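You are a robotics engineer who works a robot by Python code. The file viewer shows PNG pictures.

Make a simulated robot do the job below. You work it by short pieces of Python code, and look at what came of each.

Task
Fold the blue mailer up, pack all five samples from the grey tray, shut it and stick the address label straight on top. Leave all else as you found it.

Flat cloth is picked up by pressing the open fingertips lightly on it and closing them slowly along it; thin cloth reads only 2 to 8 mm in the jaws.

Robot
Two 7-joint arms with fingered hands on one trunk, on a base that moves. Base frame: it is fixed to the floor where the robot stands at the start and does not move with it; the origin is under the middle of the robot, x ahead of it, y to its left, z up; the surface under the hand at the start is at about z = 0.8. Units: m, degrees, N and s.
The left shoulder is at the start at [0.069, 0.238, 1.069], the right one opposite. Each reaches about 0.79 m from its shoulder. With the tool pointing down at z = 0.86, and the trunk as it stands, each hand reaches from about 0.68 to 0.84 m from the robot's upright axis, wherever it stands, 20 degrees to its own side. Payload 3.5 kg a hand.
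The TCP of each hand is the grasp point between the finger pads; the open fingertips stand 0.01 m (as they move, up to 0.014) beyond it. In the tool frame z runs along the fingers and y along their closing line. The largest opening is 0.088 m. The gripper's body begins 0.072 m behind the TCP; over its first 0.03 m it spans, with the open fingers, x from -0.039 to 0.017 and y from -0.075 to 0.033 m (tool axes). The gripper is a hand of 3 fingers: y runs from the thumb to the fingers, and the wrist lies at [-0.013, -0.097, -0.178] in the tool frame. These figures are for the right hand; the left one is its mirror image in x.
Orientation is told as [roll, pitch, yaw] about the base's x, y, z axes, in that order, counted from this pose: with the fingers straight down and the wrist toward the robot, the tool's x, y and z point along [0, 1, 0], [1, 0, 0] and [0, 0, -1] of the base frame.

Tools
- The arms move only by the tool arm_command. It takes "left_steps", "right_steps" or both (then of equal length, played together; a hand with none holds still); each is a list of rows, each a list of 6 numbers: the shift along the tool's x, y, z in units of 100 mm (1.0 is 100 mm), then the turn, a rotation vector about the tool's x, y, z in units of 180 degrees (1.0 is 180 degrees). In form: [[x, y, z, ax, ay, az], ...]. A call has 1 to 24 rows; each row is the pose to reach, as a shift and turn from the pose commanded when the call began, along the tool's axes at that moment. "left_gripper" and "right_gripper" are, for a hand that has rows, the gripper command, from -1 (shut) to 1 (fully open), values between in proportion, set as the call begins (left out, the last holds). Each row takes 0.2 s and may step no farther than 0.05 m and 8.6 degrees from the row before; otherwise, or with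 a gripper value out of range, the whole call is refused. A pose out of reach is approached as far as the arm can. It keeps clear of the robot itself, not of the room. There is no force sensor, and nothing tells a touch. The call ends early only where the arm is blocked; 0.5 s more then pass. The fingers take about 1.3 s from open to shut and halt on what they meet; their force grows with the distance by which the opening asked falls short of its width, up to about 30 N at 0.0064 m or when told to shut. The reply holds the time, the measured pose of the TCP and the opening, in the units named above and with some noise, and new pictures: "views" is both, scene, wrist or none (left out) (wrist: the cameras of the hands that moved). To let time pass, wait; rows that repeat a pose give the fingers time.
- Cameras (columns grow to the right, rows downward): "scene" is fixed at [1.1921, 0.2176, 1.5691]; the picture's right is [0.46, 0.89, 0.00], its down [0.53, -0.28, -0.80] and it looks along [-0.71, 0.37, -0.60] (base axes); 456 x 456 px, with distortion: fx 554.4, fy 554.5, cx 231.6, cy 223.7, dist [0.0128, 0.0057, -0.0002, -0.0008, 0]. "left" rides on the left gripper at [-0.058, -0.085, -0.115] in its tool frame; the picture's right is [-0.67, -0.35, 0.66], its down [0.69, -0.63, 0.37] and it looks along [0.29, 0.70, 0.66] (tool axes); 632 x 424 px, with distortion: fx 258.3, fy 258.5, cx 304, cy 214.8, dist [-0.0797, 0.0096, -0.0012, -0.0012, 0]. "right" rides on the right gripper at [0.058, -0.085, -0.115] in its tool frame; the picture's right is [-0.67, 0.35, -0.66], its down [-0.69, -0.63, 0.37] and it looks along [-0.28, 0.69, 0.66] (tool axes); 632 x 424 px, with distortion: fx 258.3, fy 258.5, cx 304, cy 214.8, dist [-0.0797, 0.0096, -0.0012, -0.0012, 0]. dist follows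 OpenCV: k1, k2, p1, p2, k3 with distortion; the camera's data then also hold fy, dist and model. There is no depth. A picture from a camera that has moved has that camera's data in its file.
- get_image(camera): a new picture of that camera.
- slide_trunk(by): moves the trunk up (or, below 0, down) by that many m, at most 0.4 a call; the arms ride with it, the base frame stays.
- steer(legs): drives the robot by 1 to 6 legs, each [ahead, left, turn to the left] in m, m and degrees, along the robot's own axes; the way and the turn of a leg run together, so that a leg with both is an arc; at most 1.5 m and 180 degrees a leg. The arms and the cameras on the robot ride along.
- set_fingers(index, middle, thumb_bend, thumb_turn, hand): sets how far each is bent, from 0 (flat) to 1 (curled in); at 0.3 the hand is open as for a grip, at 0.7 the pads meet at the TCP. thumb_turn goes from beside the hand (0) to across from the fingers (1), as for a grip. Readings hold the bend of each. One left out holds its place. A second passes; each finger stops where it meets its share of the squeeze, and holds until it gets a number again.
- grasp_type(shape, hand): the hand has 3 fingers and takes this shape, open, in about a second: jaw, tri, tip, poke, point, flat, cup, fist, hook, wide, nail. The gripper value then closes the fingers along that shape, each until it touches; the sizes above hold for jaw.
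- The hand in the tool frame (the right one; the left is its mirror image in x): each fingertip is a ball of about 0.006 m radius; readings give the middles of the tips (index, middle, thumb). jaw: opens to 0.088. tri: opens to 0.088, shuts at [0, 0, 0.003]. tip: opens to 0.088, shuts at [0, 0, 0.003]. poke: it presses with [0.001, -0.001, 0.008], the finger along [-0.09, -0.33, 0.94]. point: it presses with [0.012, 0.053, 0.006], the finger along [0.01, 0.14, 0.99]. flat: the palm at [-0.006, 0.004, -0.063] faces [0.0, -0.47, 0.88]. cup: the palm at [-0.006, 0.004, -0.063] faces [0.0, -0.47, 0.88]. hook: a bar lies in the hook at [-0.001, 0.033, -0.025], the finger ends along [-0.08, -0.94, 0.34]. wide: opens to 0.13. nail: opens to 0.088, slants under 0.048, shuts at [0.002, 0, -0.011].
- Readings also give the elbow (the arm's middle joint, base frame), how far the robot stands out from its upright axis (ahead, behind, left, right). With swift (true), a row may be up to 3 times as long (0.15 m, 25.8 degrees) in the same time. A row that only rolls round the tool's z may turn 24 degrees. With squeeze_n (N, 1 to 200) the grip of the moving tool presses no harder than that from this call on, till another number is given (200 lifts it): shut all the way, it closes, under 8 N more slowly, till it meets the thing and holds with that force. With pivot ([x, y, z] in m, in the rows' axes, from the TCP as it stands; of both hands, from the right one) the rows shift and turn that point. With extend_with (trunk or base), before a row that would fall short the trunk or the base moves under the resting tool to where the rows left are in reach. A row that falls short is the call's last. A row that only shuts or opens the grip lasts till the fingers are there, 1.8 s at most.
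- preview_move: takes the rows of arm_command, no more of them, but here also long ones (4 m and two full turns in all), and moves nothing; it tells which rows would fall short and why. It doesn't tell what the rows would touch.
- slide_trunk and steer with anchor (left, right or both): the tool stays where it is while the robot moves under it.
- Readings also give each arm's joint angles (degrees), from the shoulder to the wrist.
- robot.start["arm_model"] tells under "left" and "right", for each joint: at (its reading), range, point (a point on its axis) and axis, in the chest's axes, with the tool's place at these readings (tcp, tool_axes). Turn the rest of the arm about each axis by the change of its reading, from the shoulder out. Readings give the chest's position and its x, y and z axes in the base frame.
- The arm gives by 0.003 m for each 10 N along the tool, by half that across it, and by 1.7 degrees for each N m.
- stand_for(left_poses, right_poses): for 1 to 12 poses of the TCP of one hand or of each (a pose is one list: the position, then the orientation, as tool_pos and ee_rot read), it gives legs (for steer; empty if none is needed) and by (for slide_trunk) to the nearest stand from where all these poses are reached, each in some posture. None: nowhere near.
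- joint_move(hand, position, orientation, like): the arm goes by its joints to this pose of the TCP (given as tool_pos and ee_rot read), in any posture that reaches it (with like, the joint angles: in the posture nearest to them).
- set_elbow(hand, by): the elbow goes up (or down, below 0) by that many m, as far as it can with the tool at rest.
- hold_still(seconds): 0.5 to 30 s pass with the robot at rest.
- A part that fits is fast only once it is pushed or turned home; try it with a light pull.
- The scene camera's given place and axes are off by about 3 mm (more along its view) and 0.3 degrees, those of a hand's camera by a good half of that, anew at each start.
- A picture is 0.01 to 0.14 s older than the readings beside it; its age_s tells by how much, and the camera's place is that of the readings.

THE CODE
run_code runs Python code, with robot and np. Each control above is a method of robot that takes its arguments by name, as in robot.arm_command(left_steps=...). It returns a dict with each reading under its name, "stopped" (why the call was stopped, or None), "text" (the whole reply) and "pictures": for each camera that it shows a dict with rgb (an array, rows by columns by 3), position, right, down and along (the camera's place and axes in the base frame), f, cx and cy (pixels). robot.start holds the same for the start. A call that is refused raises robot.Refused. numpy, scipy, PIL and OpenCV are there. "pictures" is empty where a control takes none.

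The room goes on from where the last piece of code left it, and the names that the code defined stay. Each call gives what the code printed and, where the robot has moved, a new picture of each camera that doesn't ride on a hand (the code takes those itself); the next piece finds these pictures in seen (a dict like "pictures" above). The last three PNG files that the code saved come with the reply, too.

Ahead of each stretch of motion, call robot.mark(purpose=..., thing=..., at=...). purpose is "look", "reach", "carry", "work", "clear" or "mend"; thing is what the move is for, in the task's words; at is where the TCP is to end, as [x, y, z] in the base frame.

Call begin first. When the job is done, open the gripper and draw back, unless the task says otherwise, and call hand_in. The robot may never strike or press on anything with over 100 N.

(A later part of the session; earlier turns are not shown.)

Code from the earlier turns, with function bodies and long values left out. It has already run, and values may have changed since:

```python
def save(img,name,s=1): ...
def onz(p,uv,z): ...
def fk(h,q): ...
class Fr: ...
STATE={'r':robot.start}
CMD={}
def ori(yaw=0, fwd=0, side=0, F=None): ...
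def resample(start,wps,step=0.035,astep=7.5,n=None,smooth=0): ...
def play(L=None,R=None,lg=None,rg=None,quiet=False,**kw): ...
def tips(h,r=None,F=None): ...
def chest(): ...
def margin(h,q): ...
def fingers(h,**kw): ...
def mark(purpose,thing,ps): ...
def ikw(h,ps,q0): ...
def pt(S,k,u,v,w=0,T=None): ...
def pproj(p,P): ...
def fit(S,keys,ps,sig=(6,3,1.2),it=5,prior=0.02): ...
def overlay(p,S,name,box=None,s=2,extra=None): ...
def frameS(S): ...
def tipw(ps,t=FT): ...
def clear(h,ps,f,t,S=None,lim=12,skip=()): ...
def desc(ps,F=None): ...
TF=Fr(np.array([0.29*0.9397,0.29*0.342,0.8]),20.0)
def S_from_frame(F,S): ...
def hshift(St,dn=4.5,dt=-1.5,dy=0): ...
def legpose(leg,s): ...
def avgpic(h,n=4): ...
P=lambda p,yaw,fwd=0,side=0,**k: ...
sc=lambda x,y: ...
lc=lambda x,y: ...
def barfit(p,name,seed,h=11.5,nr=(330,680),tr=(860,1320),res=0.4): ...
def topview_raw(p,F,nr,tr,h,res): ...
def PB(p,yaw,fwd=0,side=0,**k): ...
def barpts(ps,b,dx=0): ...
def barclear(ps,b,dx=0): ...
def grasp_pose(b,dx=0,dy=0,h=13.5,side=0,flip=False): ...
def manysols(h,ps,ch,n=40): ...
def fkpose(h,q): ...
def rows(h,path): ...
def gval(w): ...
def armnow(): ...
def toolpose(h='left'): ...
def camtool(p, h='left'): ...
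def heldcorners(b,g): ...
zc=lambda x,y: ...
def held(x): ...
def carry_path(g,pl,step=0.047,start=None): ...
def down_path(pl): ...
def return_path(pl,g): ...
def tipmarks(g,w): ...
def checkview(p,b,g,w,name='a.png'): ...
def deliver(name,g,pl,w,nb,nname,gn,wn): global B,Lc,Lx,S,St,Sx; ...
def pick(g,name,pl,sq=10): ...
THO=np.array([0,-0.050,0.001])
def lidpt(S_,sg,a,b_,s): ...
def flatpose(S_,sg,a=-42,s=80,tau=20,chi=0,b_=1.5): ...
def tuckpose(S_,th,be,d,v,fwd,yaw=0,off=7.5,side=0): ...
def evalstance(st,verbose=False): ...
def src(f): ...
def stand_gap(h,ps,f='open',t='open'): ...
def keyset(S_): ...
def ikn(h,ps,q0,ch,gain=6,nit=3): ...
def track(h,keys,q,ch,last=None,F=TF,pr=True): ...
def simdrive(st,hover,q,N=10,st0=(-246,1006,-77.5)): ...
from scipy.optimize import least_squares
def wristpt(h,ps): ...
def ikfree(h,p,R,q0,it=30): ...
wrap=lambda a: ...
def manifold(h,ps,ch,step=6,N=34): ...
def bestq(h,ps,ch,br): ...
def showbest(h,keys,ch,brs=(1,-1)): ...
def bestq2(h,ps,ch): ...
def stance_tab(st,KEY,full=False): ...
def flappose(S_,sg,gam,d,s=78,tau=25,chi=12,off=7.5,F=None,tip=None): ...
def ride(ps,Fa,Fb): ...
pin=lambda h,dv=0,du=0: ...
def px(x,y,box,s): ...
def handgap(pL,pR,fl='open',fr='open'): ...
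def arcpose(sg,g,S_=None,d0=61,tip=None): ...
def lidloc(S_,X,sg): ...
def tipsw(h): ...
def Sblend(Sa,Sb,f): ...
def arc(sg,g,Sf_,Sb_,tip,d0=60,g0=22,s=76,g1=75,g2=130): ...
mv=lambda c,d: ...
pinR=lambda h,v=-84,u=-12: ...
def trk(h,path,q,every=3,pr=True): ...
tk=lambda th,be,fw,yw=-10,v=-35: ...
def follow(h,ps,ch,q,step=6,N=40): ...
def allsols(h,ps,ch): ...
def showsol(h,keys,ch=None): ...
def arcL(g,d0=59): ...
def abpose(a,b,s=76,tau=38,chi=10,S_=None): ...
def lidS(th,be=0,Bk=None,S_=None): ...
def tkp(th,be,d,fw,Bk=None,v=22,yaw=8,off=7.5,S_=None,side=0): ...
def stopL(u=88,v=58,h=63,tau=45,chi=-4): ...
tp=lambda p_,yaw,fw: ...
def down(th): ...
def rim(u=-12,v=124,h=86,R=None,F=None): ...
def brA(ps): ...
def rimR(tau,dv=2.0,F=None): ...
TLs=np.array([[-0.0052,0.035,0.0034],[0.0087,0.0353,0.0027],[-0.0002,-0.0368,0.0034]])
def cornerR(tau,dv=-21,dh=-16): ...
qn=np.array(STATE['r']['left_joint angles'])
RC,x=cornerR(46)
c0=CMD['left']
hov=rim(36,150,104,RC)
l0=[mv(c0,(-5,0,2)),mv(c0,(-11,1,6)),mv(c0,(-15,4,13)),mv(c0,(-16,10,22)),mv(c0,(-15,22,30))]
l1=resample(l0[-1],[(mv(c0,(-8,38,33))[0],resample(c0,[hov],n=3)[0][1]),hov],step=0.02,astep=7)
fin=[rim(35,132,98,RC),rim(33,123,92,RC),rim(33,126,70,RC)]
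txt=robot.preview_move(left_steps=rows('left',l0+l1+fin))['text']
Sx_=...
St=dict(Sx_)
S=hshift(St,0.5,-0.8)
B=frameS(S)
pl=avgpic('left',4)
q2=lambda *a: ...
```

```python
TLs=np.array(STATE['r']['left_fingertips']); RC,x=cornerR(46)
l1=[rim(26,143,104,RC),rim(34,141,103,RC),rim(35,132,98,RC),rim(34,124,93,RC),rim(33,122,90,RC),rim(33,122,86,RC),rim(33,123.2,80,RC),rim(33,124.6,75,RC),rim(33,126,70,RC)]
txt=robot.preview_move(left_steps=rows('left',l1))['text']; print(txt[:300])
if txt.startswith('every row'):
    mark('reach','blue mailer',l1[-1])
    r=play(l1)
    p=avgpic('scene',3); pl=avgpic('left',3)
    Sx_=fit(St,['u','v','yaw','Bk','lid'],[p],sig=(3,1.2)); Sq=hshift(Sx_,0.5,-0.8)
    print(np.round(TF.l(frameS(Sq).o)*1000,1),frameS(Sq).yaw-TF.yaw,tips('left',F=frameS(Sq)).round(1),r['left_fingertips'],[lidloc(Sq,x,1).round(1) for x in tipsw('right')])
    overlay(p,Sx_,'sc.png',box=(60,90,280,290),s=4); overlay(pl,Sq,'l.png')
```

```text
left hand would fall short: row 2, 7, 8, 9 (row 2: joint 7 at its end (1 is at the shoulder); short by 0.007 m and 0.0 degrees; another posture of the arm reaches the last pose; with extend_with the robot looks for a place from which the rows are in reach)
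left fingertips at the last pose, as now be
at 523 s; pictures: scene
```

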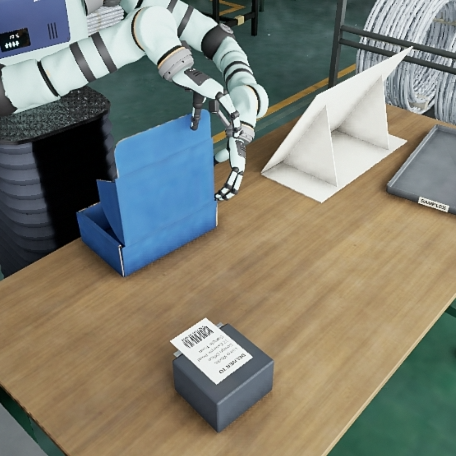

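```python
qn=np.array(STATE['r']['left_joint angles']); ch=chest()
for q in follow('left',CMD['left'],ch,ikw('left',CMD['left'],qn)[0],step=8,N=22)[::2]:
    print(np.round(q).astype(int).tolist(),round(margin('left',q)),np.round(B.l(ch[0]+ch[1]@fk('left',q)[2][3])*1000).astype(int).tolist())
for tau,dv,dh in ((46,-17,-13),(48,-15,-13),(50,-17,-12),(50,-21,-12)):
    R_,x=cornerR(tau,dv,dh); pth=resample(CMD['left'],[rim(34,141,103,R_),rim(33,122,90,R_),rim(33,126,70,R_)],step=0.012)
    Q,mm,ok=trk('left',pth,qn,pr=False); print(tau,dv,dh,round(mm),ok,np.round(Q[-1]).astype(int).tolist(),robot.preview_move(left_steps=rows('left',pth))['text'][:70])
```

```text
[87, 55, -122, 85, 11, 20, -222] -50 [-151, 381, 448]
[84, 56, -118, 85, -1, 19, -212] -40 [-156, 389, 440]
[81, 58, -113, 85, -13, 19, -203] -31 [-161, 396, 432]
[78, 58, -108, 86, -24, 20, -194] -22 [-166, 402, 423]
[75, 59, -103, 86, -36, 21, -185] -13 [-173, 408, 412]
[71, 60, -96, 86, -48, 24, -178] -6 [-179, 414, 400]
[66, 60, -89, 86, -59, 27, -172] 0 [-187, 419, 385]
[61, 60, -81, 86, -70, 31, -167] 5 [-196, 423, 367]
[55, 58, -71, 86, -80, 37, -164] 8 [-206, 425, 347]
[49, 56, -62, 85, -89, 43, -163] 9 [-217, 424, 325]
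[44, 53, -52, 85, -98, 50, -164] 8 [-227, 420, 301]
[39, 49, -43, 85, -106, 57, -166] 6 [-237, 411, 277]
[35, 45, -34, 85, -115, 65, -169] 3 [-245, 398, 253]
[32, 39, -26, 84, -123, 72, -173] -1 [-253, 381, 231]
[30, 33, -18, 84, -132, 80, -177] -5 [-258, 361, 212]
[28, 27, -10, 84, -141, 88, -183] -11 [-262, 338, 196]
[28, 21, -3, 84, -150, 95, -189] -17 [-264, 313, 183]
[28, 16, 4, 84, -159, 102, -195] -23 [-264, 286, 174]
[28, 10, 10, 84, -168, 108, -202] -30 [-262, 260, 170]
[30, 4, 17, 84, -177, 114, -209] -37 [-258, 233, 169]
[32, -1, 24, 84, -187, 119, -217] -45 [-253, 208, 171]
[34, -6, 32, 85, -196, 124, -225] -53 [-247, 183, 177]
[38, -10, 39, 85, -206, 128, -233] -61 [-239, 160, 187]
46 -17 -13 2 True [44, 46, -52, 77, -97, 47, -170] every row is in reach
left fingertips at the last pose, as now bent (b
48 -15 -13 5 True [40, 44, -45, 79, -109, 52, -167] every row is in reach
left fingertips at the last pose, as now bent (b
50 -17 -12 4 True [41, 44, -45, 79, -110, 53, -168] every row is in reach
left fingertips at the last pose, as now bent (b
50 -21 -12 3 False [52, 50, -65, 78, -90, 41, -169] every row is in reach
left fingertips at the last pose, as now bent (b
at 523 s; pictures: scene
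```

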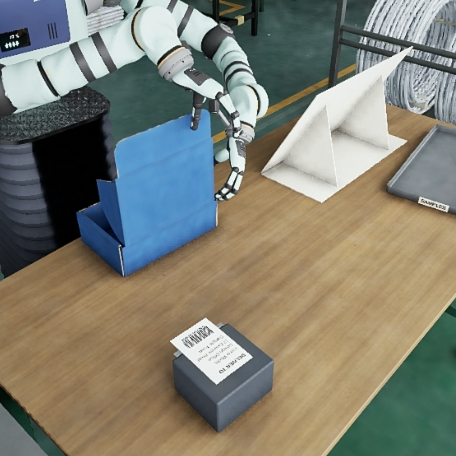

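```python
RC,x=cornerR(48,-16,-13); Rh=resample(CMD['left'],[rim(R=RC)],n=2)[0][1]
l1=[rim(24,143,104,Rh),rim(32,141,103,RC),rim(33,132,98,RC),rim(32,124,93,RC),rim(31,122,90,RC),rim(31,122,86,RC),rim(31,123.2,80,RC),rim(31,124.6,75,RC),rim(31,126,70,RC)]
txt=robot.preview_move(left_steps=rows('left',l1))['text']; print(txt[:300])
if txt.startswith('every row'):
    mark('reach','blue mailer',l1[-1])
    r=play(l1)
    p=avgpic('scene',3); pl=avgpic('left',3)
    Sx_=fit(St,['u','v','yaw','Bk','lid'],[p],sig=(3,1.2)); Sq=hshift(Sx_,0.5,-0.8)
    print(np.round(TF.l(frameS(Sq).o)*1000,1),frameS(Sq).yaw-TF.yaw,tips('left',F=frameS(Sq)).round(1),r['left_fingertips'],[lidloc(Sq,x,1).round(1) for x in tipsw('right')])
    overlay(p,Sx_,'sc.png',box=(60,90,280,290),s=4); overlay(pl,Sq,'l.png')
```

```text
every row is in reach
left fingertips at the last pose, as now bent (base frame): [[0.305, 0.635, 0.857], [0.302, 0.645, 0.848], [0.235, 0.633, 0.87]]
t 525.7 stopped None base [-0.1902, 0.3616, 15.8] chest [-0.2009, 0.3614, 1.2289]
  left tcp [ 70.4 122.7  72.6] err [3.7 1.1 8.5] 1.1 w 0.0587 bend [0.44, 0.43, 0.44, 0.94] q [41, 44, -45, 78, -108, 54, -167] elb [-223.  388.  267.]
      tips [[102.7, 110.9, 65.0], [102.1, 120.7, 56.0], [32.9, 122.0, 86.7]]
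  right tcp [151.7  66.9 296.4] err [ 1.4  2.6 -3.4] 0.4 w 0.085 bend [0.3, 0.3, 0.27, 0.97] q [79, 11, -46, 70, 56, -94, 77] elb [-105. -214.  371.]
      tips [[197.3, 82.9, 302.8], [202.6, 69.6, 302.8], [104.0, 55.3, 286.6]]
{'u': -49.9, 'v': 2.9, 'yaw': -27.8, 'F': 89.0, 'h': 0.0, 'rx': 0.0, 'ry': 0.0, 'Bk': 84.6, 'eFL': 90.0, 'eFR': 90.0, 'eBL': 90.0, 'lid': 4.5, 'eBR': 90.9, 'sR': 90.0, 'rollR': 180.0, 'sL': 90.0, 'rollL': 180.0, 'dR': 86.9, 'dL': 90.0, 'tuck': 1.5} 10
[105.  391.8   0. ] -4.768574145291737 [[102.7 110.9  65. ]
 [102.1 120.7  56. ]
 [ 32.9 122.   86.7]] [[-0.0045, 0.0348, 0.003], [0.0088, 0.0345, 0.0034], [-0.0091, -0.039, 0.0018]] [array([ -30.6, -107.4,  226.4]), array([ -43.9, -112.6,  226.5]), array([-58.2, -14.3, 208.7])]
at 526 s; pictures: scene, sc.png, l.png
```

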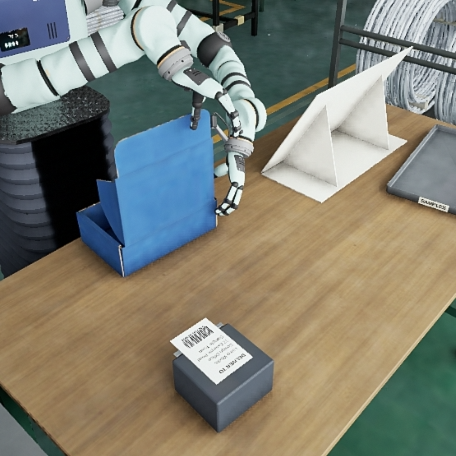

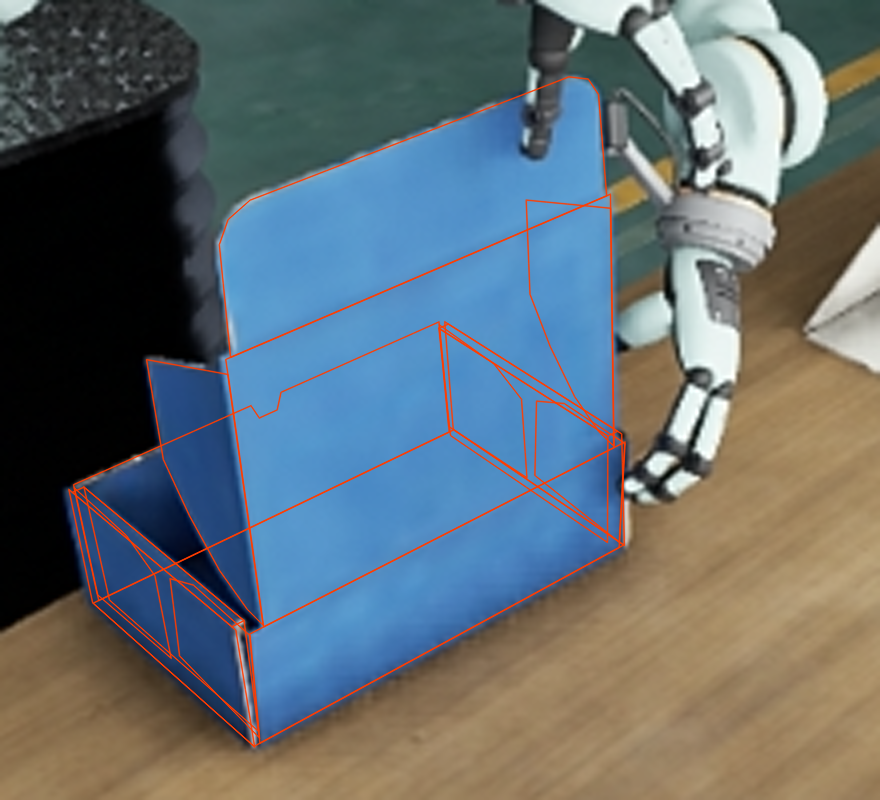

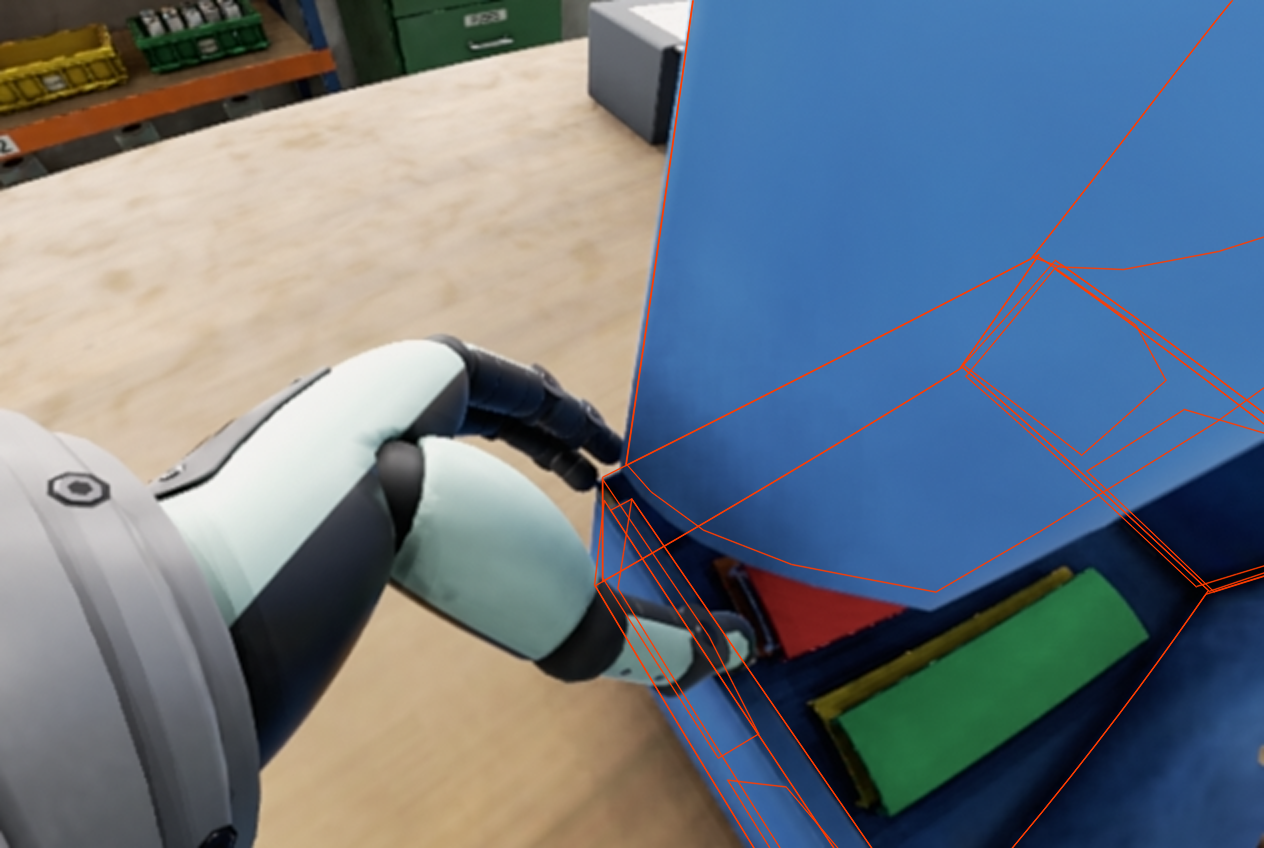

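```python
St=dict(Sx_); S=hshift(St,0.0,-0.8); B=frameS(S); th0=91
def down(th,d0=54):
    f=(th0-th)/th0; Bk=84.6+4.9*min(1,f*4); return tkp(th,0,d0-5*f,9+6*f,Bk,v=60+14*min(1,f*3),yaw=10)
pd1=[down(th) for th in (90,85,79,73,67,61,55,49,44)]
pd2=[down(th) for th in (37,30,23,16,10,5,2)]
print([handgap(CMD['left'],p_) for p_ in pd1+pd2])
Q,mm,ok=trk('right',pd1+pd2,np.array(STATE['r']['right_joint angles']),every=3); print(mm,ok)
txt=robot.preview_move(right_steps=rows('right',pd1+pd2))['text']; print(txt[:200])
if txt.startswith('every row') and min(handgap(CMD['left'],p_)[2] for p_ in pd1)>25:
    mark('work','blue mailer lid',pd2[-1])
    r=play(R=pd1[:5])
    p=avgpic('scene',2)
    Sx_=fit(dict(St,Bk=89,lid=24),['u','v','yaw','Bk','lid'],[p],sig=(5,3,1.2)); print(np.round(TF.l(frameS(Sx_).o)*1000,1),frameS(Sx_).yaw-TF.yaw)
    if abs(Sx_['u']-St['u'])<5 and abs(Sx_['yaw']-St['yaw'])<2.5:
        r=play(R=pd1[5:]); p=avgpic('scene',2)
        Sx_=fit(dict(Sx_,lid=46),['u','v','yaw','Bk','lid','tuck'],[p],sig=(5,3,1.2))
    Sq=hshift(Sx_,0.0,-0.8); pl=avgpic('left',2); pr=avgpic('right',2)
    print(np.round(TF.l(frameS(Sq).o)*1000,1),frameS(Sq).yaw-TF.yaw,[lidloc(Sq,x,1).round(1) for x in tipsw('right')])
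    overlay(p,Sx_,'sc.png',box=(20,40,320,310),s=3); overlay(pl,Sq,'l.png'); overlay(pr,Sq,'r.png')
```

```text
[('cam', 'thtip', 130), ('cam', 'thtip', 118), ('cam', 'thtip', 106), ('cam', 'thtip', 96), ('cam', 'thtip', 90), ('cam', 'thtip', 86), ('cam', 'idxtip', 81), ('cam', 'idxtip', 68), ('cam', 'idxtip', 60), ('cam', 'idx', 54), ('cam', 'idx', 53), ('cam', 'idx', 57), ('cam', 'idx', 65), ('cam', 'idx', 73), ('thtip', 'idxtip', 67), ('thtip', 'idxtip', 61)]
   0 [80, 9, -46, 70, 57, -98, 83]  [-110, -206, 373]
   3 [74, 9, -47, 87, 59, -114, 97]  [-118, -215, 341]
   6 [67, 7, -51, 100, 58, -126, 108]  [-134, -215, 304]
   9 [59, 6, -58, 107, 54, -130, 116]  [-155, -220, 267]
   12 [54, 7, -69, 108, 44, -125, 121]  [-174, -232, 239]
   15 [52, 8, -77, 105, 36, -118, 124]  [-180, -239, 231]
29.106874344471255 True
every row is in reach
right fingertips at the last pose, as now bent (base frame): [[0.181, 0.588, 0.916], [0.189, 0.575, 0.915], [0.097, 0.542, 0.892]]
t 527.2 stopped None base [-0.1902, 0.3615, 15.8] chest [-0.2013, 0.3595, 1.2271]
  left tcp [ 69.1 119.1  75.3] err [ 1.9 -2.6 11.2] 1.7 w 0.0575 bend [0.44, 0.43, 0.44, 0.98] q [42, 44, -45, 79, -108, 55, -166] elb [-221.  388.  269.]
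      tips [[101.4, 107.4, 67.3], [100.6, 117.3, 58.4], [32.1, 122.1, 85.2]]
  right tcp [ 54.5  80.2 283.5] err [ 1.2  0.6 -0.2] 0.3 w 0.0845 bend [0.3, 0.3, 0.18, 0.98] q [74, 11, -52, 92, 62, -117, 104] elb [-117. -221.  345.]
      tips [[101.0, 93.4, 290.2], [105.3, 79.8, 290.2], [6.9, 71.0, 272.5]]
{'u': -49.8, 'v': 2.5, 'yaw': -28.2, 'F': 89.0, 'h': 0.0, 'rx': 0.0, 'ry': 0.0, 'Bk': 90.4, 'eFL': 90.0, 'eFR': 90.0, 'eBL': 90.0, 'lid': 20.4, 'eBR': 90.9, 'sR': 90.0, 'rollR': 180.0, 'sL': 90.0, 'rollL': 180.0, 'dR': 86.9, 'dL': 90.0, 'tuck': 1.5} 8
[104.8 392.3   0. ] -5.176993493165181
t 529.1 stopped None base [-0.1902, 0.3616, 15.8] chest [-0.2029, 0.36, 1.2283]
  left tcp [ 68.2 119.6  76.9] err [ 1.  -2.1 12.8] 1.8 w 0.0601 bend [0.44, 0.43, 0.42, 1.0] q [42, 44, -45, 78, -108, 55, -166] elb [-222.  387.  269.]
      tips [[100.4, 107.9, 68.9], [99.6, 117.7, 59.9], [32.4, 121.5, 86.8]]
  right tcp [-16.5  82.7 238.2] err [-0.1  0.2 -1.2] 0.2 w 0.0843 bend [0.3, 0.3, 0.26, 1.0] q [66, 9, -58, 105, 60, -128, 117] elb [-135. -223.  302.]
      tips [[29.8, 96.0, 246.1], [34.2, 82.4, 246.1], [-65.3, 73.8, 226.5]]
{'u': -50.3, 'v': 2.0, 'yaw': -27.9, 'F': 89.0, 'h': 0.0, 'rx': 0.0, 'ry': 0.0, 'Bk': 89.6, 'eFL': 90.0, 'eFR': 90.0, 'eBL': 90.0, 'lid': 44.1, 'eBR': 90.9, 'sR': 90.0, 'rollR': 180.0, 'sL': 90.0, 'rollL': 180.0, 'dR': 86.9, 'dL': 90.0, 'tuck': 8.7} 5
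[104.5 390.8   0. ] -4.883905917234536 [array([-16.4, -79.4, 155.9]), array([-30.1, -82.6, 152.8]), array([-38.8,   3. , 207.3])]
at 529 s; pictures: scene, sc.png, l.png, r.png
```

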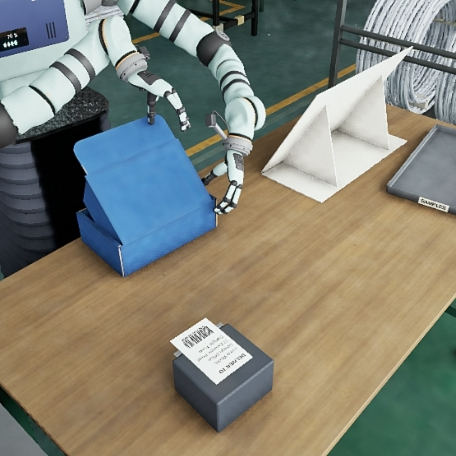

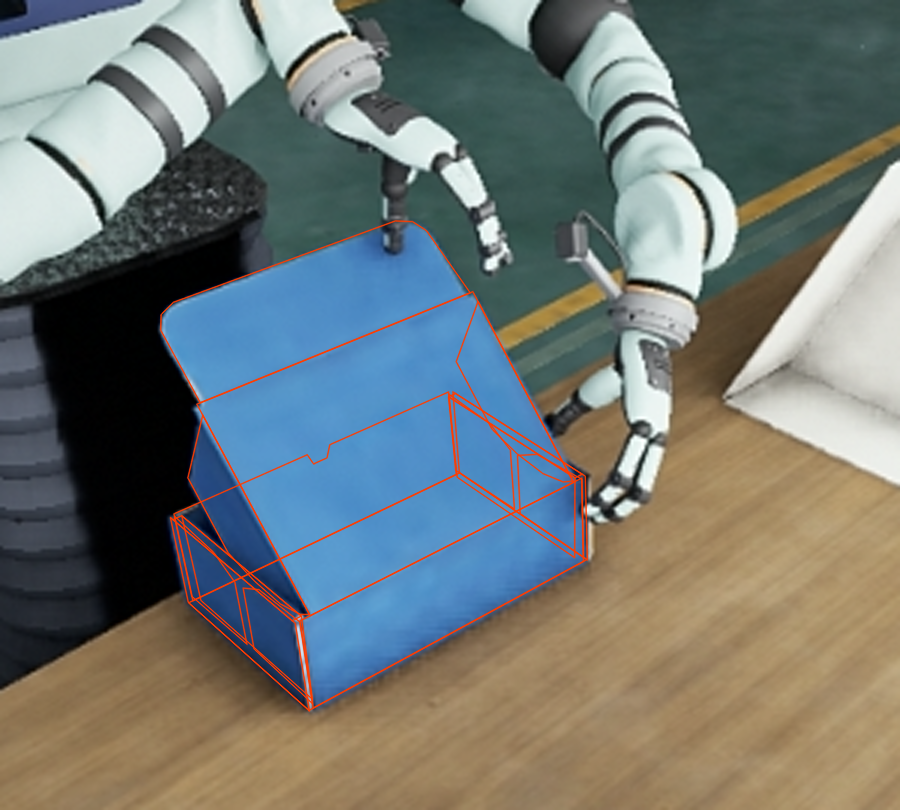

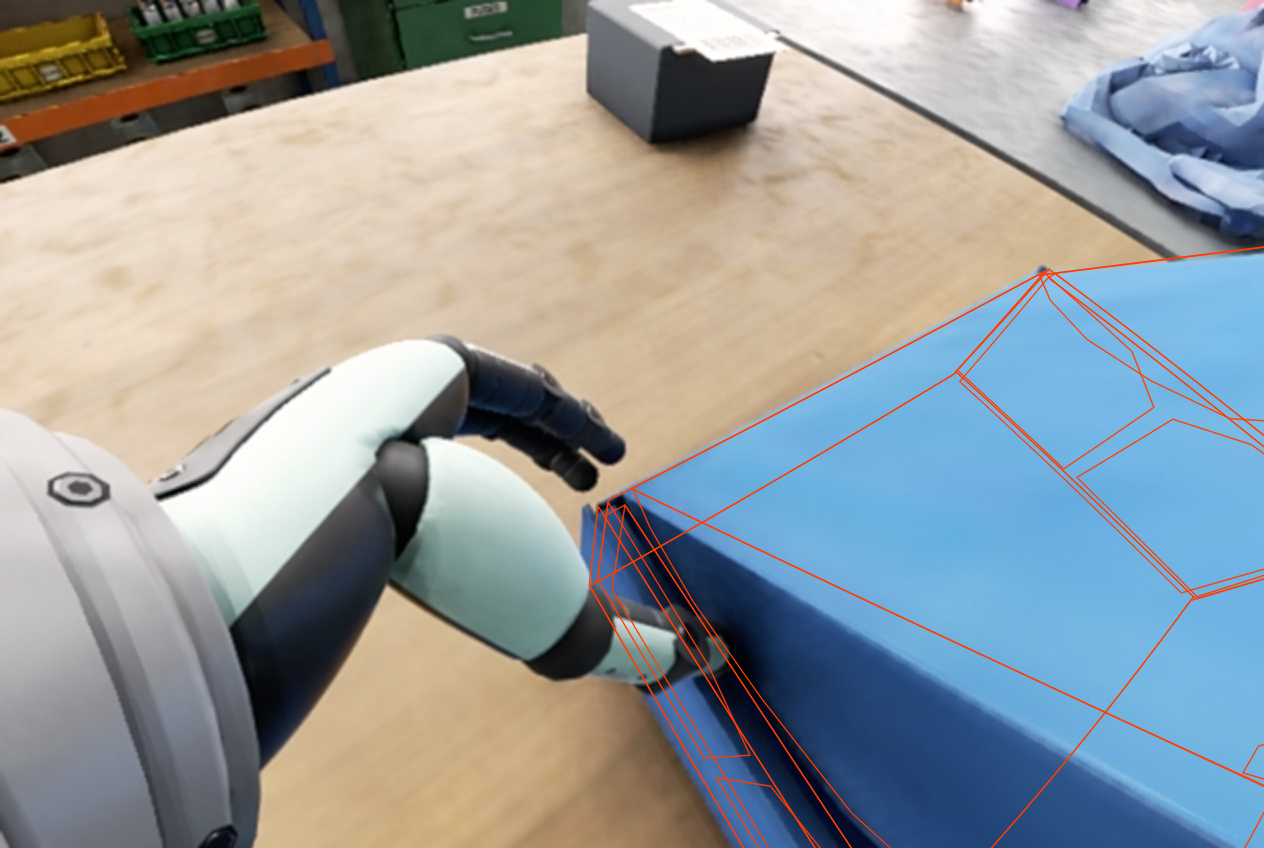

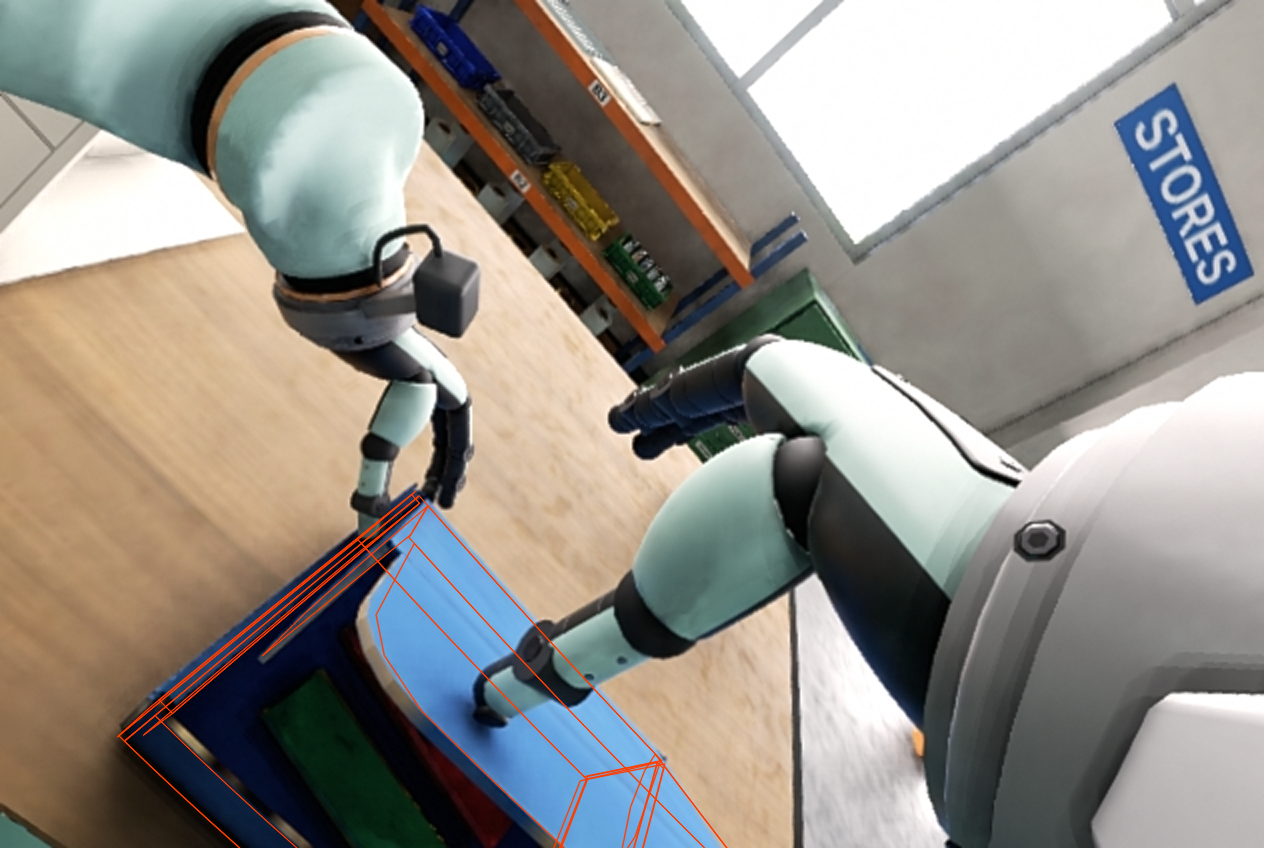

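```python
St=dict(Sx_); S=hshift(dict(St,Bk=90.5),0.0,-0.8); B=frameS(S)
pd2=[tkp(th,9+3*f,51.5+6*f,12.5+2.5*f,90.5,v=74+11*f,yaw=10-10*f) for f,th in [(i/7,th) for i,th in zip(range(1,8),(38,31,24,17,11,6,3))]]
print([tipw(p_,THO).round().tolist() for p_ in pd2])
txt=robot.preview_move(right_steps=rows('right',pd2))['text']; print(txt[:100])
if txt.startswith('every row'):
    fingers('right',index=0.0,middle=0.0)
    r=play(R=pd2)
    p=avgpic('scene',3); pl=avgpic('left',3); pr=avgpic('right',3)
    Sx_=fit(dict(St,lid=86,tuck=12),['u','v','yaw','Bk','lid','tuck'],[p],sig=(3,1.2)); Sq=hshift(Sx_,0.0,-0.8)
    print(np.round(TF.l(frameS(Sq).o)*1000,1),frameS(Sq).yaw-TF.yaw,[lidloc(Sq,x,1).round(1) for x in tipsw('right')])
    overlay(p,Sx_,'sc.png',box=(20,80,280,310),s=3.5 and 4); overlay(pl,Sq,'l.png'); overlay(pr,Sq,'r.png')
```

```text
[[-87.0, 76.0, 206.0], [-102.0, 77.0, 185.0], [-115.0, 79.0, 162.0], [-125.0, 80.0, 138.0], [-131.0, 82.0, 116.0], [-134.0, 83.0, 97.0], [-135.0, 85.0, 85.0]]
every row is in reach
right fingertips at the last pose, as now bent (base frame): [[0.176, 0.579, 0
right [0.01, 0.01, 0.21, 1.0] [[0.0108, 0.0805, -0.0211], [-0.0099, 0.0889, -0.0166], [0.0004, -0.0492, 0.0006]] None
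t 532.1 stopped None base [-0.1902, 0.3616, 15.8] chest [-0.203, 0.3602, 1.2291]
  left tcp [ 66.2 121.   75.8] err [-0.7 -1.9 11.7] 1.6 w 0.0569 bend [0.44, 0.43, 0.45, 1.0] q [42, 44, -45, 78, -108, 55, -167] elb [-223.  392.  271.]
      tips [[98.5, 109.4, 67.9], [97.7, 119.2, 59.0], [31.3, 123.8, 84.9]]
  right tcp [-87.4  86.   98.5] err [-0.1  1.  -0.5] 0.6 w 0.1172 bend [0.01, 0.0, 0.32, 1.0] q [52, 3, -79, 100, 42, -131, 139] elb [-186. -211.  226.]
      tips [[-14.6, 96.3, 140.1], [-6.1, 76.7, 138.2], [-133.7, 84.8, 84.7]]
{'u': -50.2, 'v': 2.4, 'yaw': -27.9, 'F': 89.0, 'h': 0.0, 'rx': 0.0, 'ry': 0.0, 'Bk': 93.5, 'eFL': 90.0, 'eFR': 90.0, 'eBL': 90.0, 'lid': 86.1, 'eBR': 90.9, 'sR': 90.0, 'rollR': 180.0, 'sL': 90.0, 'rollL': 180.0, 'dR': 86.9, 'dL': 90.0, 'tuck': 4.9} 4
[104.5 391.2   0. ] -4.945113766183127 [array([-17.6, -61.1,  89.5]), array([-37.1, -59.2,  80.9]), array([-29.2,  -4.8, 208.2])]
at 532 s; pictures: scene, sc.png, l.png, r.png
```

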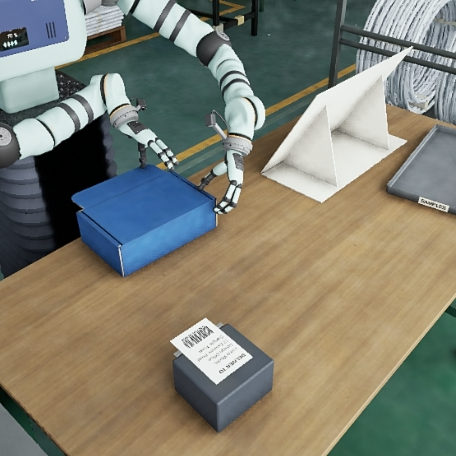

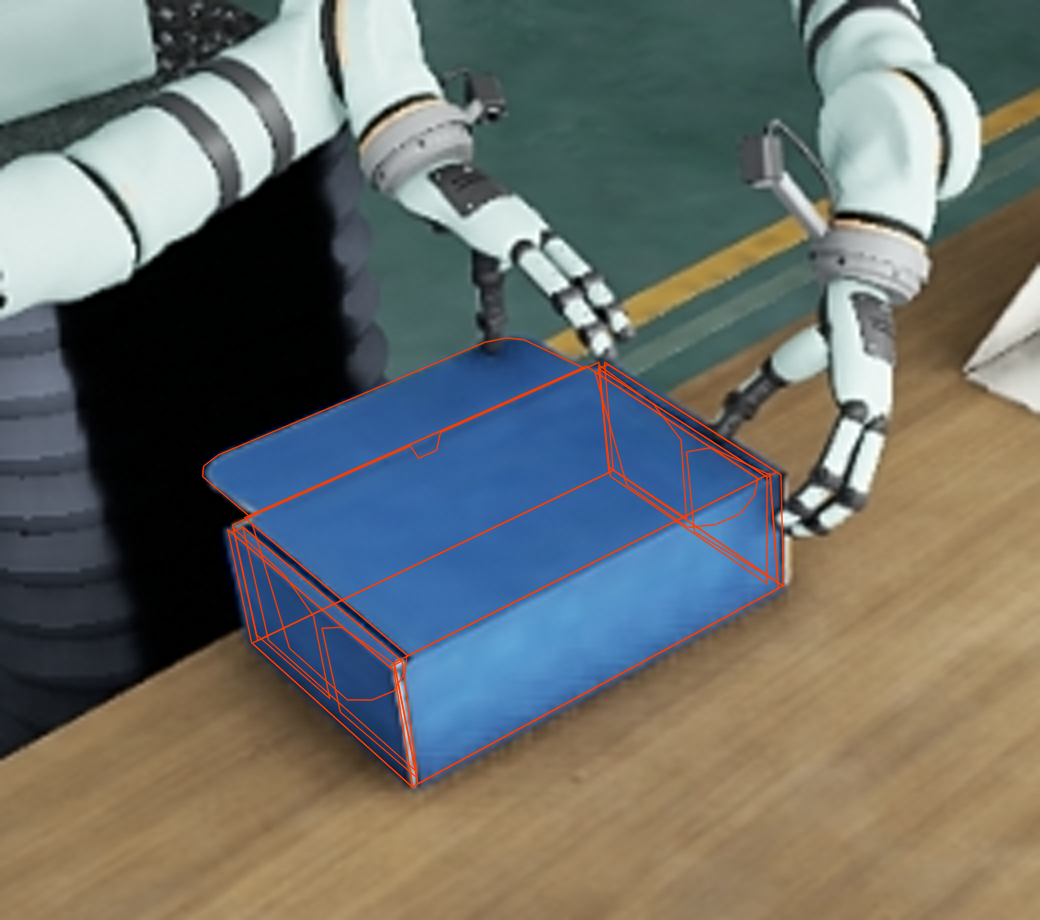

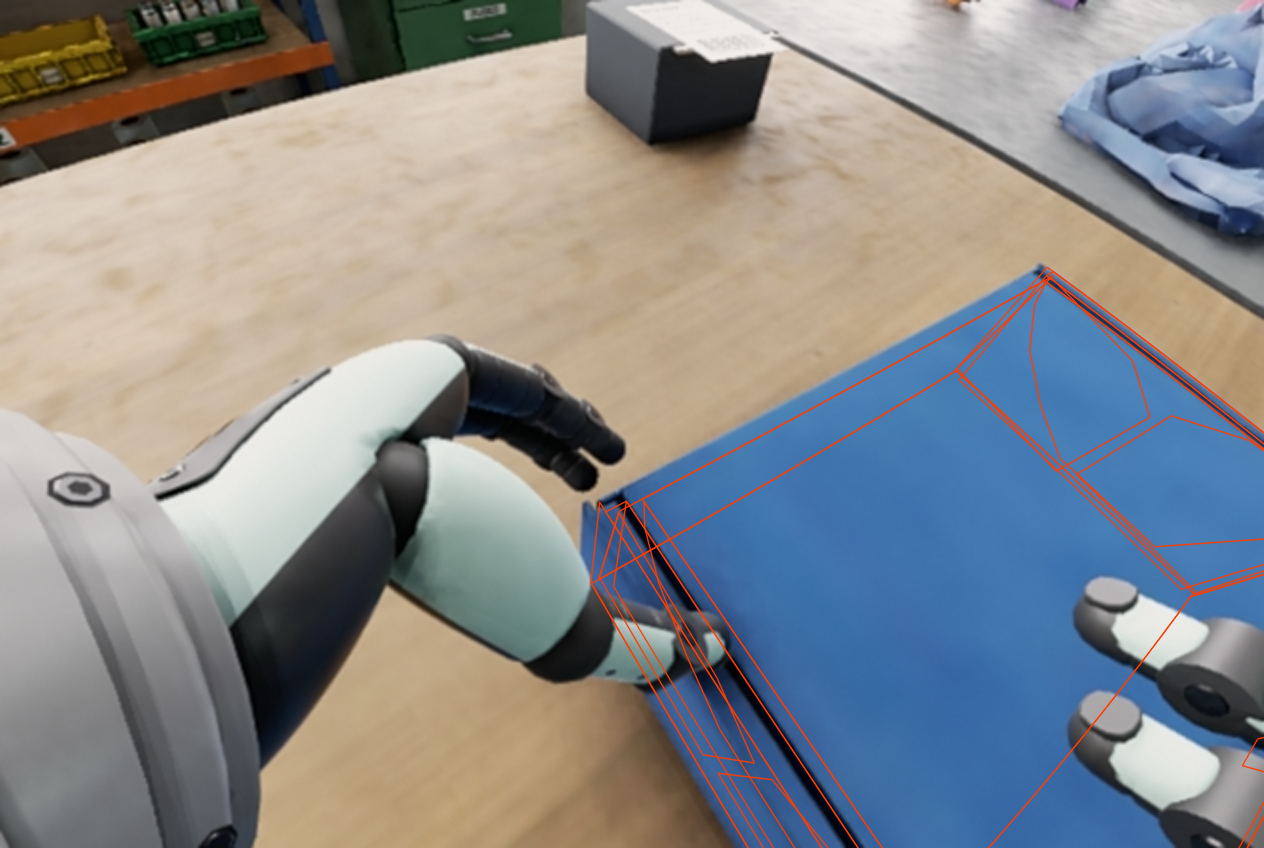

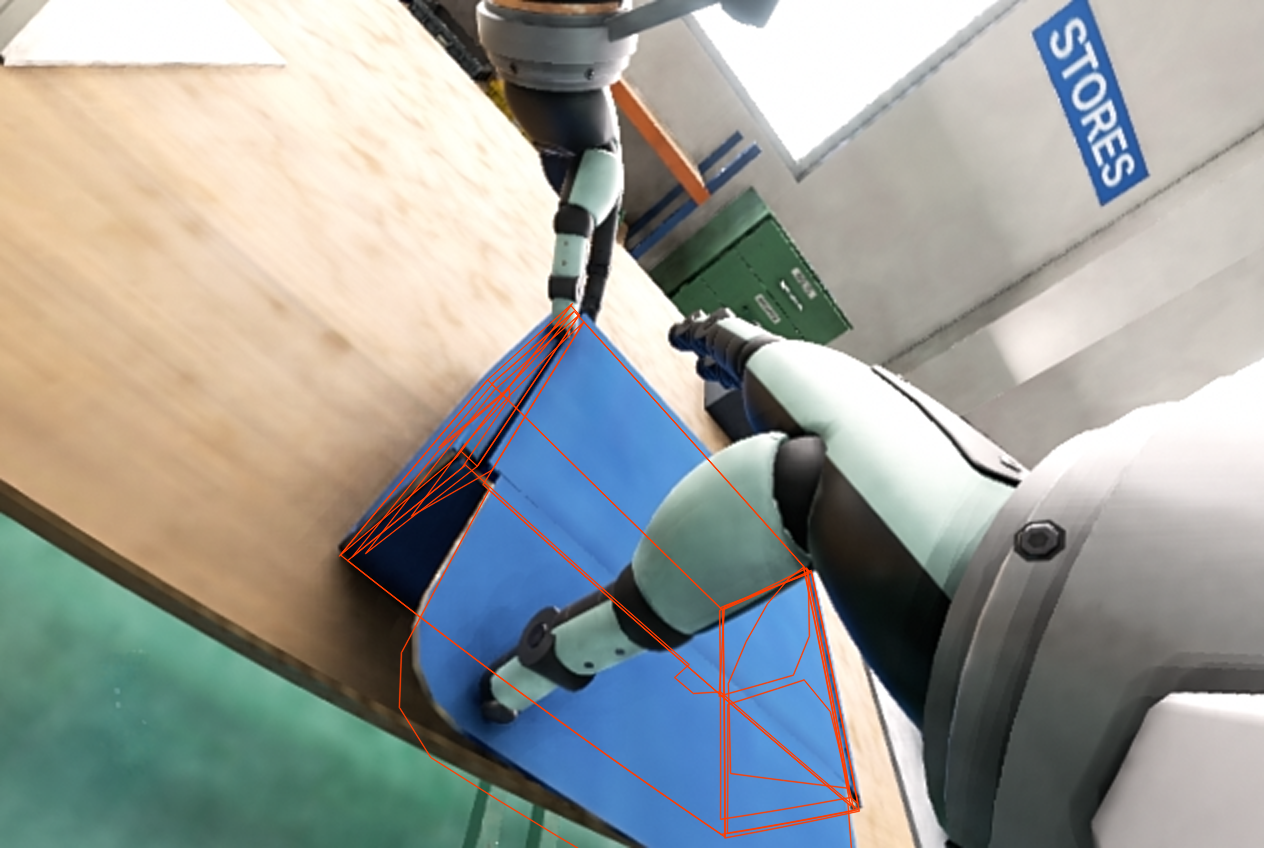

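```python
St=dict(Sx_,Bk=90.5); S=hshift(St,0.0,-0.8); B=frameS(S)
for h_ in (0.881,0.883): print('crease',(B.l(onz(pr,q2((500,478),(533,500),(610,565)),h_))*1000).round(1).tolist())
for h_ in (0.876,0.879): print('tip',(B.l(onz(pr,q2((475,739),(550,793),(620,845)),h_))*1000).round(1).tolist())
print('wall top',(B.l(onz(pr,q2((462,448),(478,464)),0.8795))*1000).round(1).tolist(),'bottom',(B.l(onz(pr,q2((339,547),(415,612)),0.8005))*1000).round(1).tolist())
print('hinge',(B.l(onz(pl,q2((622,494),(830,378),(1040,268)),0.881))*1000).round(1).tolist(), tips('right').round(1), np.round(B.l(pr['position'])*1000))
g=pr['rgbf'][190:330,160:330]; save(np.clip((g/255)**0.7*290,0,255),'r.png',6)
```

```text
crease [[-75.7, 110.2, 81.0], [-72.6, 96.5, 81.0], [-70.3, 58.5, 81.0]]
crease [[-78.1, 110.8, 83.0], [-75.0, 97.4, 83.0], [-72.7, 60.1, 83.0]]
tip [[-144.7, 82.2, 76.0], [-145.6, 57.0, 76.0], [-147.4, 30.1, 76.0]]
tip [[-146.2, 83.9, 79.0], [-147.1, 59.3, 79.0], [-148.8, 33.1, 79.0]]
wall top [[-75.7, 125.3, 79.5], [-76.2, 118.3, 79.5]] bottom [[-76.1, 127.0, 0.5], [-78.0, 87.3, 0.5]]
hinge [[77.5, 118.7, 81.0], [79.9, 30.7, 81.0], [79.6, -114.9, 81.0]] [[ -14.7   95.9  140.1]
 [  -6.1   76.4  138.2]
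 [-133.8   84.3   84.7]] [-202.  144.  188.]
at 532 s; pictures: r.png
```

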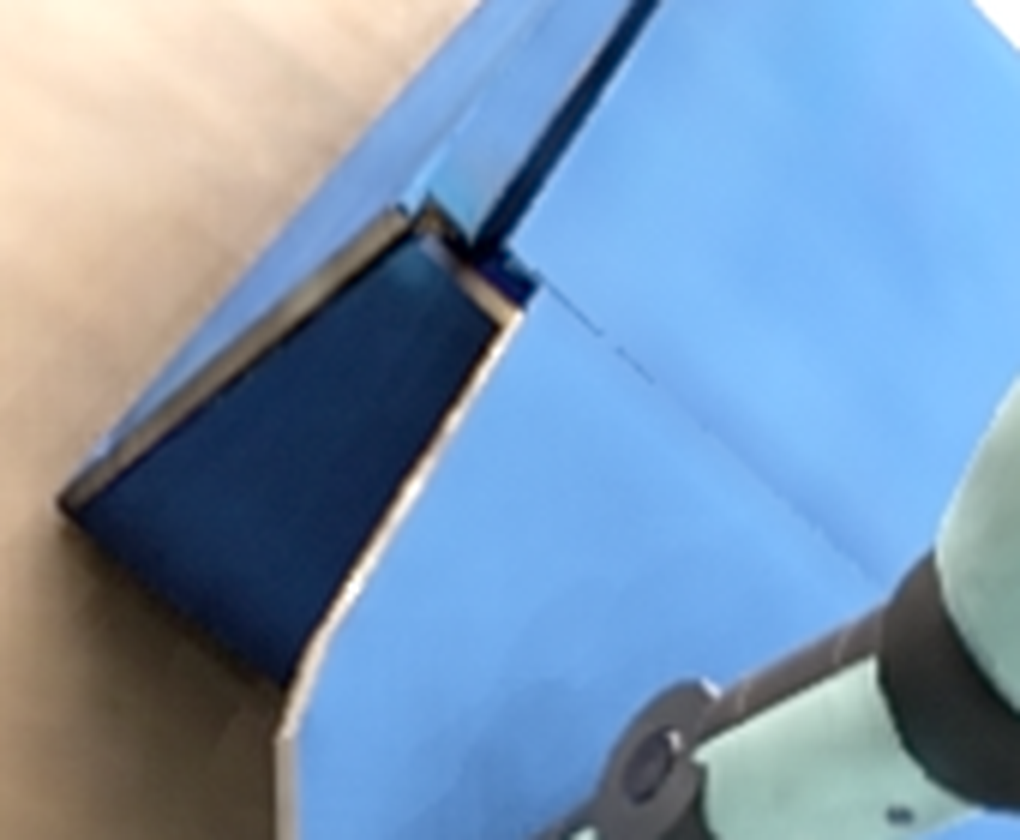

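```python
SR=S_from_frame(Fr(B.w([0.002,0,0]),B.yaw),dict(S,Bk=90.5))
def tq(th,ph,fw=None,v=85,d0=59.5,off=7.5,S_=None):
    fw=15+3*np.clip(ph/70,0,1) if fw is None else fw
    return tkp(th,th+ph,d0-7.5*np.radians(ph-3-(fw-15)),fw,90.5,v=v,yaw=0,off=off,S_=S_ or SR)
c1=[tq(*a) for a in ((1.3,10),(1.6,19),(2,28),(2.5,37),(3.2,45),(4.2,52),(6,57))]
c2=[tq(*a) for a in ((9,61),(13,64),(17,66),(21,68),(25,69),(29,70))]
c3=[tq(*a) for a in ((31,75),(30,81),(26,83),(21,85))]
print([tipw(p_,THO).round().tolist() for p_ in c1+c2+c3])
Q,mm,ok=trk('right',c1+c2+c3,np.array(STATE['r']['right_joint angles']),every=4); print(mm,ok,min(handgap(CMD['left'],p_)[2] for p_ in c2+c3))
txt=robot.preview_move(right_steps=rows('right',c1+c2+c3))['text']; print(txt[:100])
def snap(S0,keys=('u','v','yaw','lid','tuck'),du=2.0):
    global p,pl,pr,Sx_,Sq
    p=avgpic('scene',3); pl=avgpic('left',2); pr=avgpic('right',3)
    Sx_=fit(S0,list(keys),[p],sig=(3,1.2)); Sq=hshift(Sx_,du,-0.8)
    print(np.round(TF.l(frameS(Sq).o)*1000,1),round(frameS(Sq).yaw-TF.yaw,2),'theta',round(180-Sq['Bk']-Sq['lid'],1),'thumb',tips('right')[2].round(1))
    overlay(p,Sx_,'sc.png',box=(20,80,280,310),s=4); overlay(pr,Sq,'r.png')
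if txt.startswith('every row'):
    mark('work','blue mailer tuck flap',c3[-1])
    r=play(R=c1)
    snap(dict(St,lid=84,tuck=60))
```

```text
[[-135.0, 85.0, 79.0], [-132.0, 85.0, 71.0], [-129.0, 85.0, 64.0], [-124.0, 85.0, 58.0], [-119.0, 85.0, 54.0], [-114.0, 85.0, 52.0], [-110.0, 85.0, 55.0], [-106.0, 85.0, 61.0], [-101.0, 85.0, 70.0], [-97.0, 85.0, 80.0], [-92.0, 85.0, 90.0], [-86.0, 85.0, 99.0], [-81.0, 85.0, 109.0], [-74.0, 85.0, 112.0], [-70.0, 85.0, 109.0], [-73.0, 85.0, 99.0], [-77.0, 85.0, 86.0]]
   0 [52, 3, -80, 99, 41, -129, 139]  [-190, -212, 228]
   4 [54, 3, -84, 94, 38, -122, 139]  [-183, -212, 236]
   8 [57, 4, -82, 94, 39, -121, 138]  [-174, -213, 246]
   12 [60, 5, -77, 96, 42, -123, 134]  [-161, -214, 262]
   16 [60, 5, -80, 92, 40, -118, 135]  [-162, -214, 261]
25.85606889431143 True 40
every row is in reach
right fingertips at the last pose, as now bent (base frame): [[0.252, 0.605, 0
t 533.9 stopped None base [-0.1903, 0.3616, 15.8] chest [-0.205, 0.3592, 1.228]
  left tcp [ 65.8 120.8  75.9] err [-1.  -1.8 11.8] 1.5 w 0.0561 bend [0.44, 0.43, 0.45, 1.0] q [42, 44, -45, 78, -108, 55, -167] elb [-221.  390.  267.]
      tips [[98.1, 109.2, 68.1], [97.3, 119.0, 59.1], [30.9, 123.0, 85.8]]
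  right tcp [-65.8  85.5  70.7] err [-3.3  0.5  0.1] 0.6 w 0.1253 bend [0.01, 0.0, 0.2, 1.0] q [55, 4, -83, 93, 38, -121, 139] elb [-175. -211.  234.]
      tips [[5.9, 95.6, 114.2], [14.5, 76.0, 112.5], [-122.7, 84.6, 56.8]]
{'u': -50.2, 'v': 2.3, 'yaw': -27.7, 'F': 89.0, 'h': 0.0, 'rx': 0.0, 'ry': 0.0, 'Bk': 90.5, 'eFL': 90.0, 'eFR': 90.0, 'eBL': 90.0, 'lid': 88.3, 'eBR': 90.9, 'sR': 90.0, 'rollR': 180.0, 'sL': 90.0, 'rollL': 180.0, 'dR': 86.9, 'dL': 90.0, 'tuck': 60.0} 4
[106.5 391.1   0. ] -4.66 theta 1.2 thumb [-122.7   84.6   56.8]
at 534 s; pictures: scene, sc.png, r.png
```

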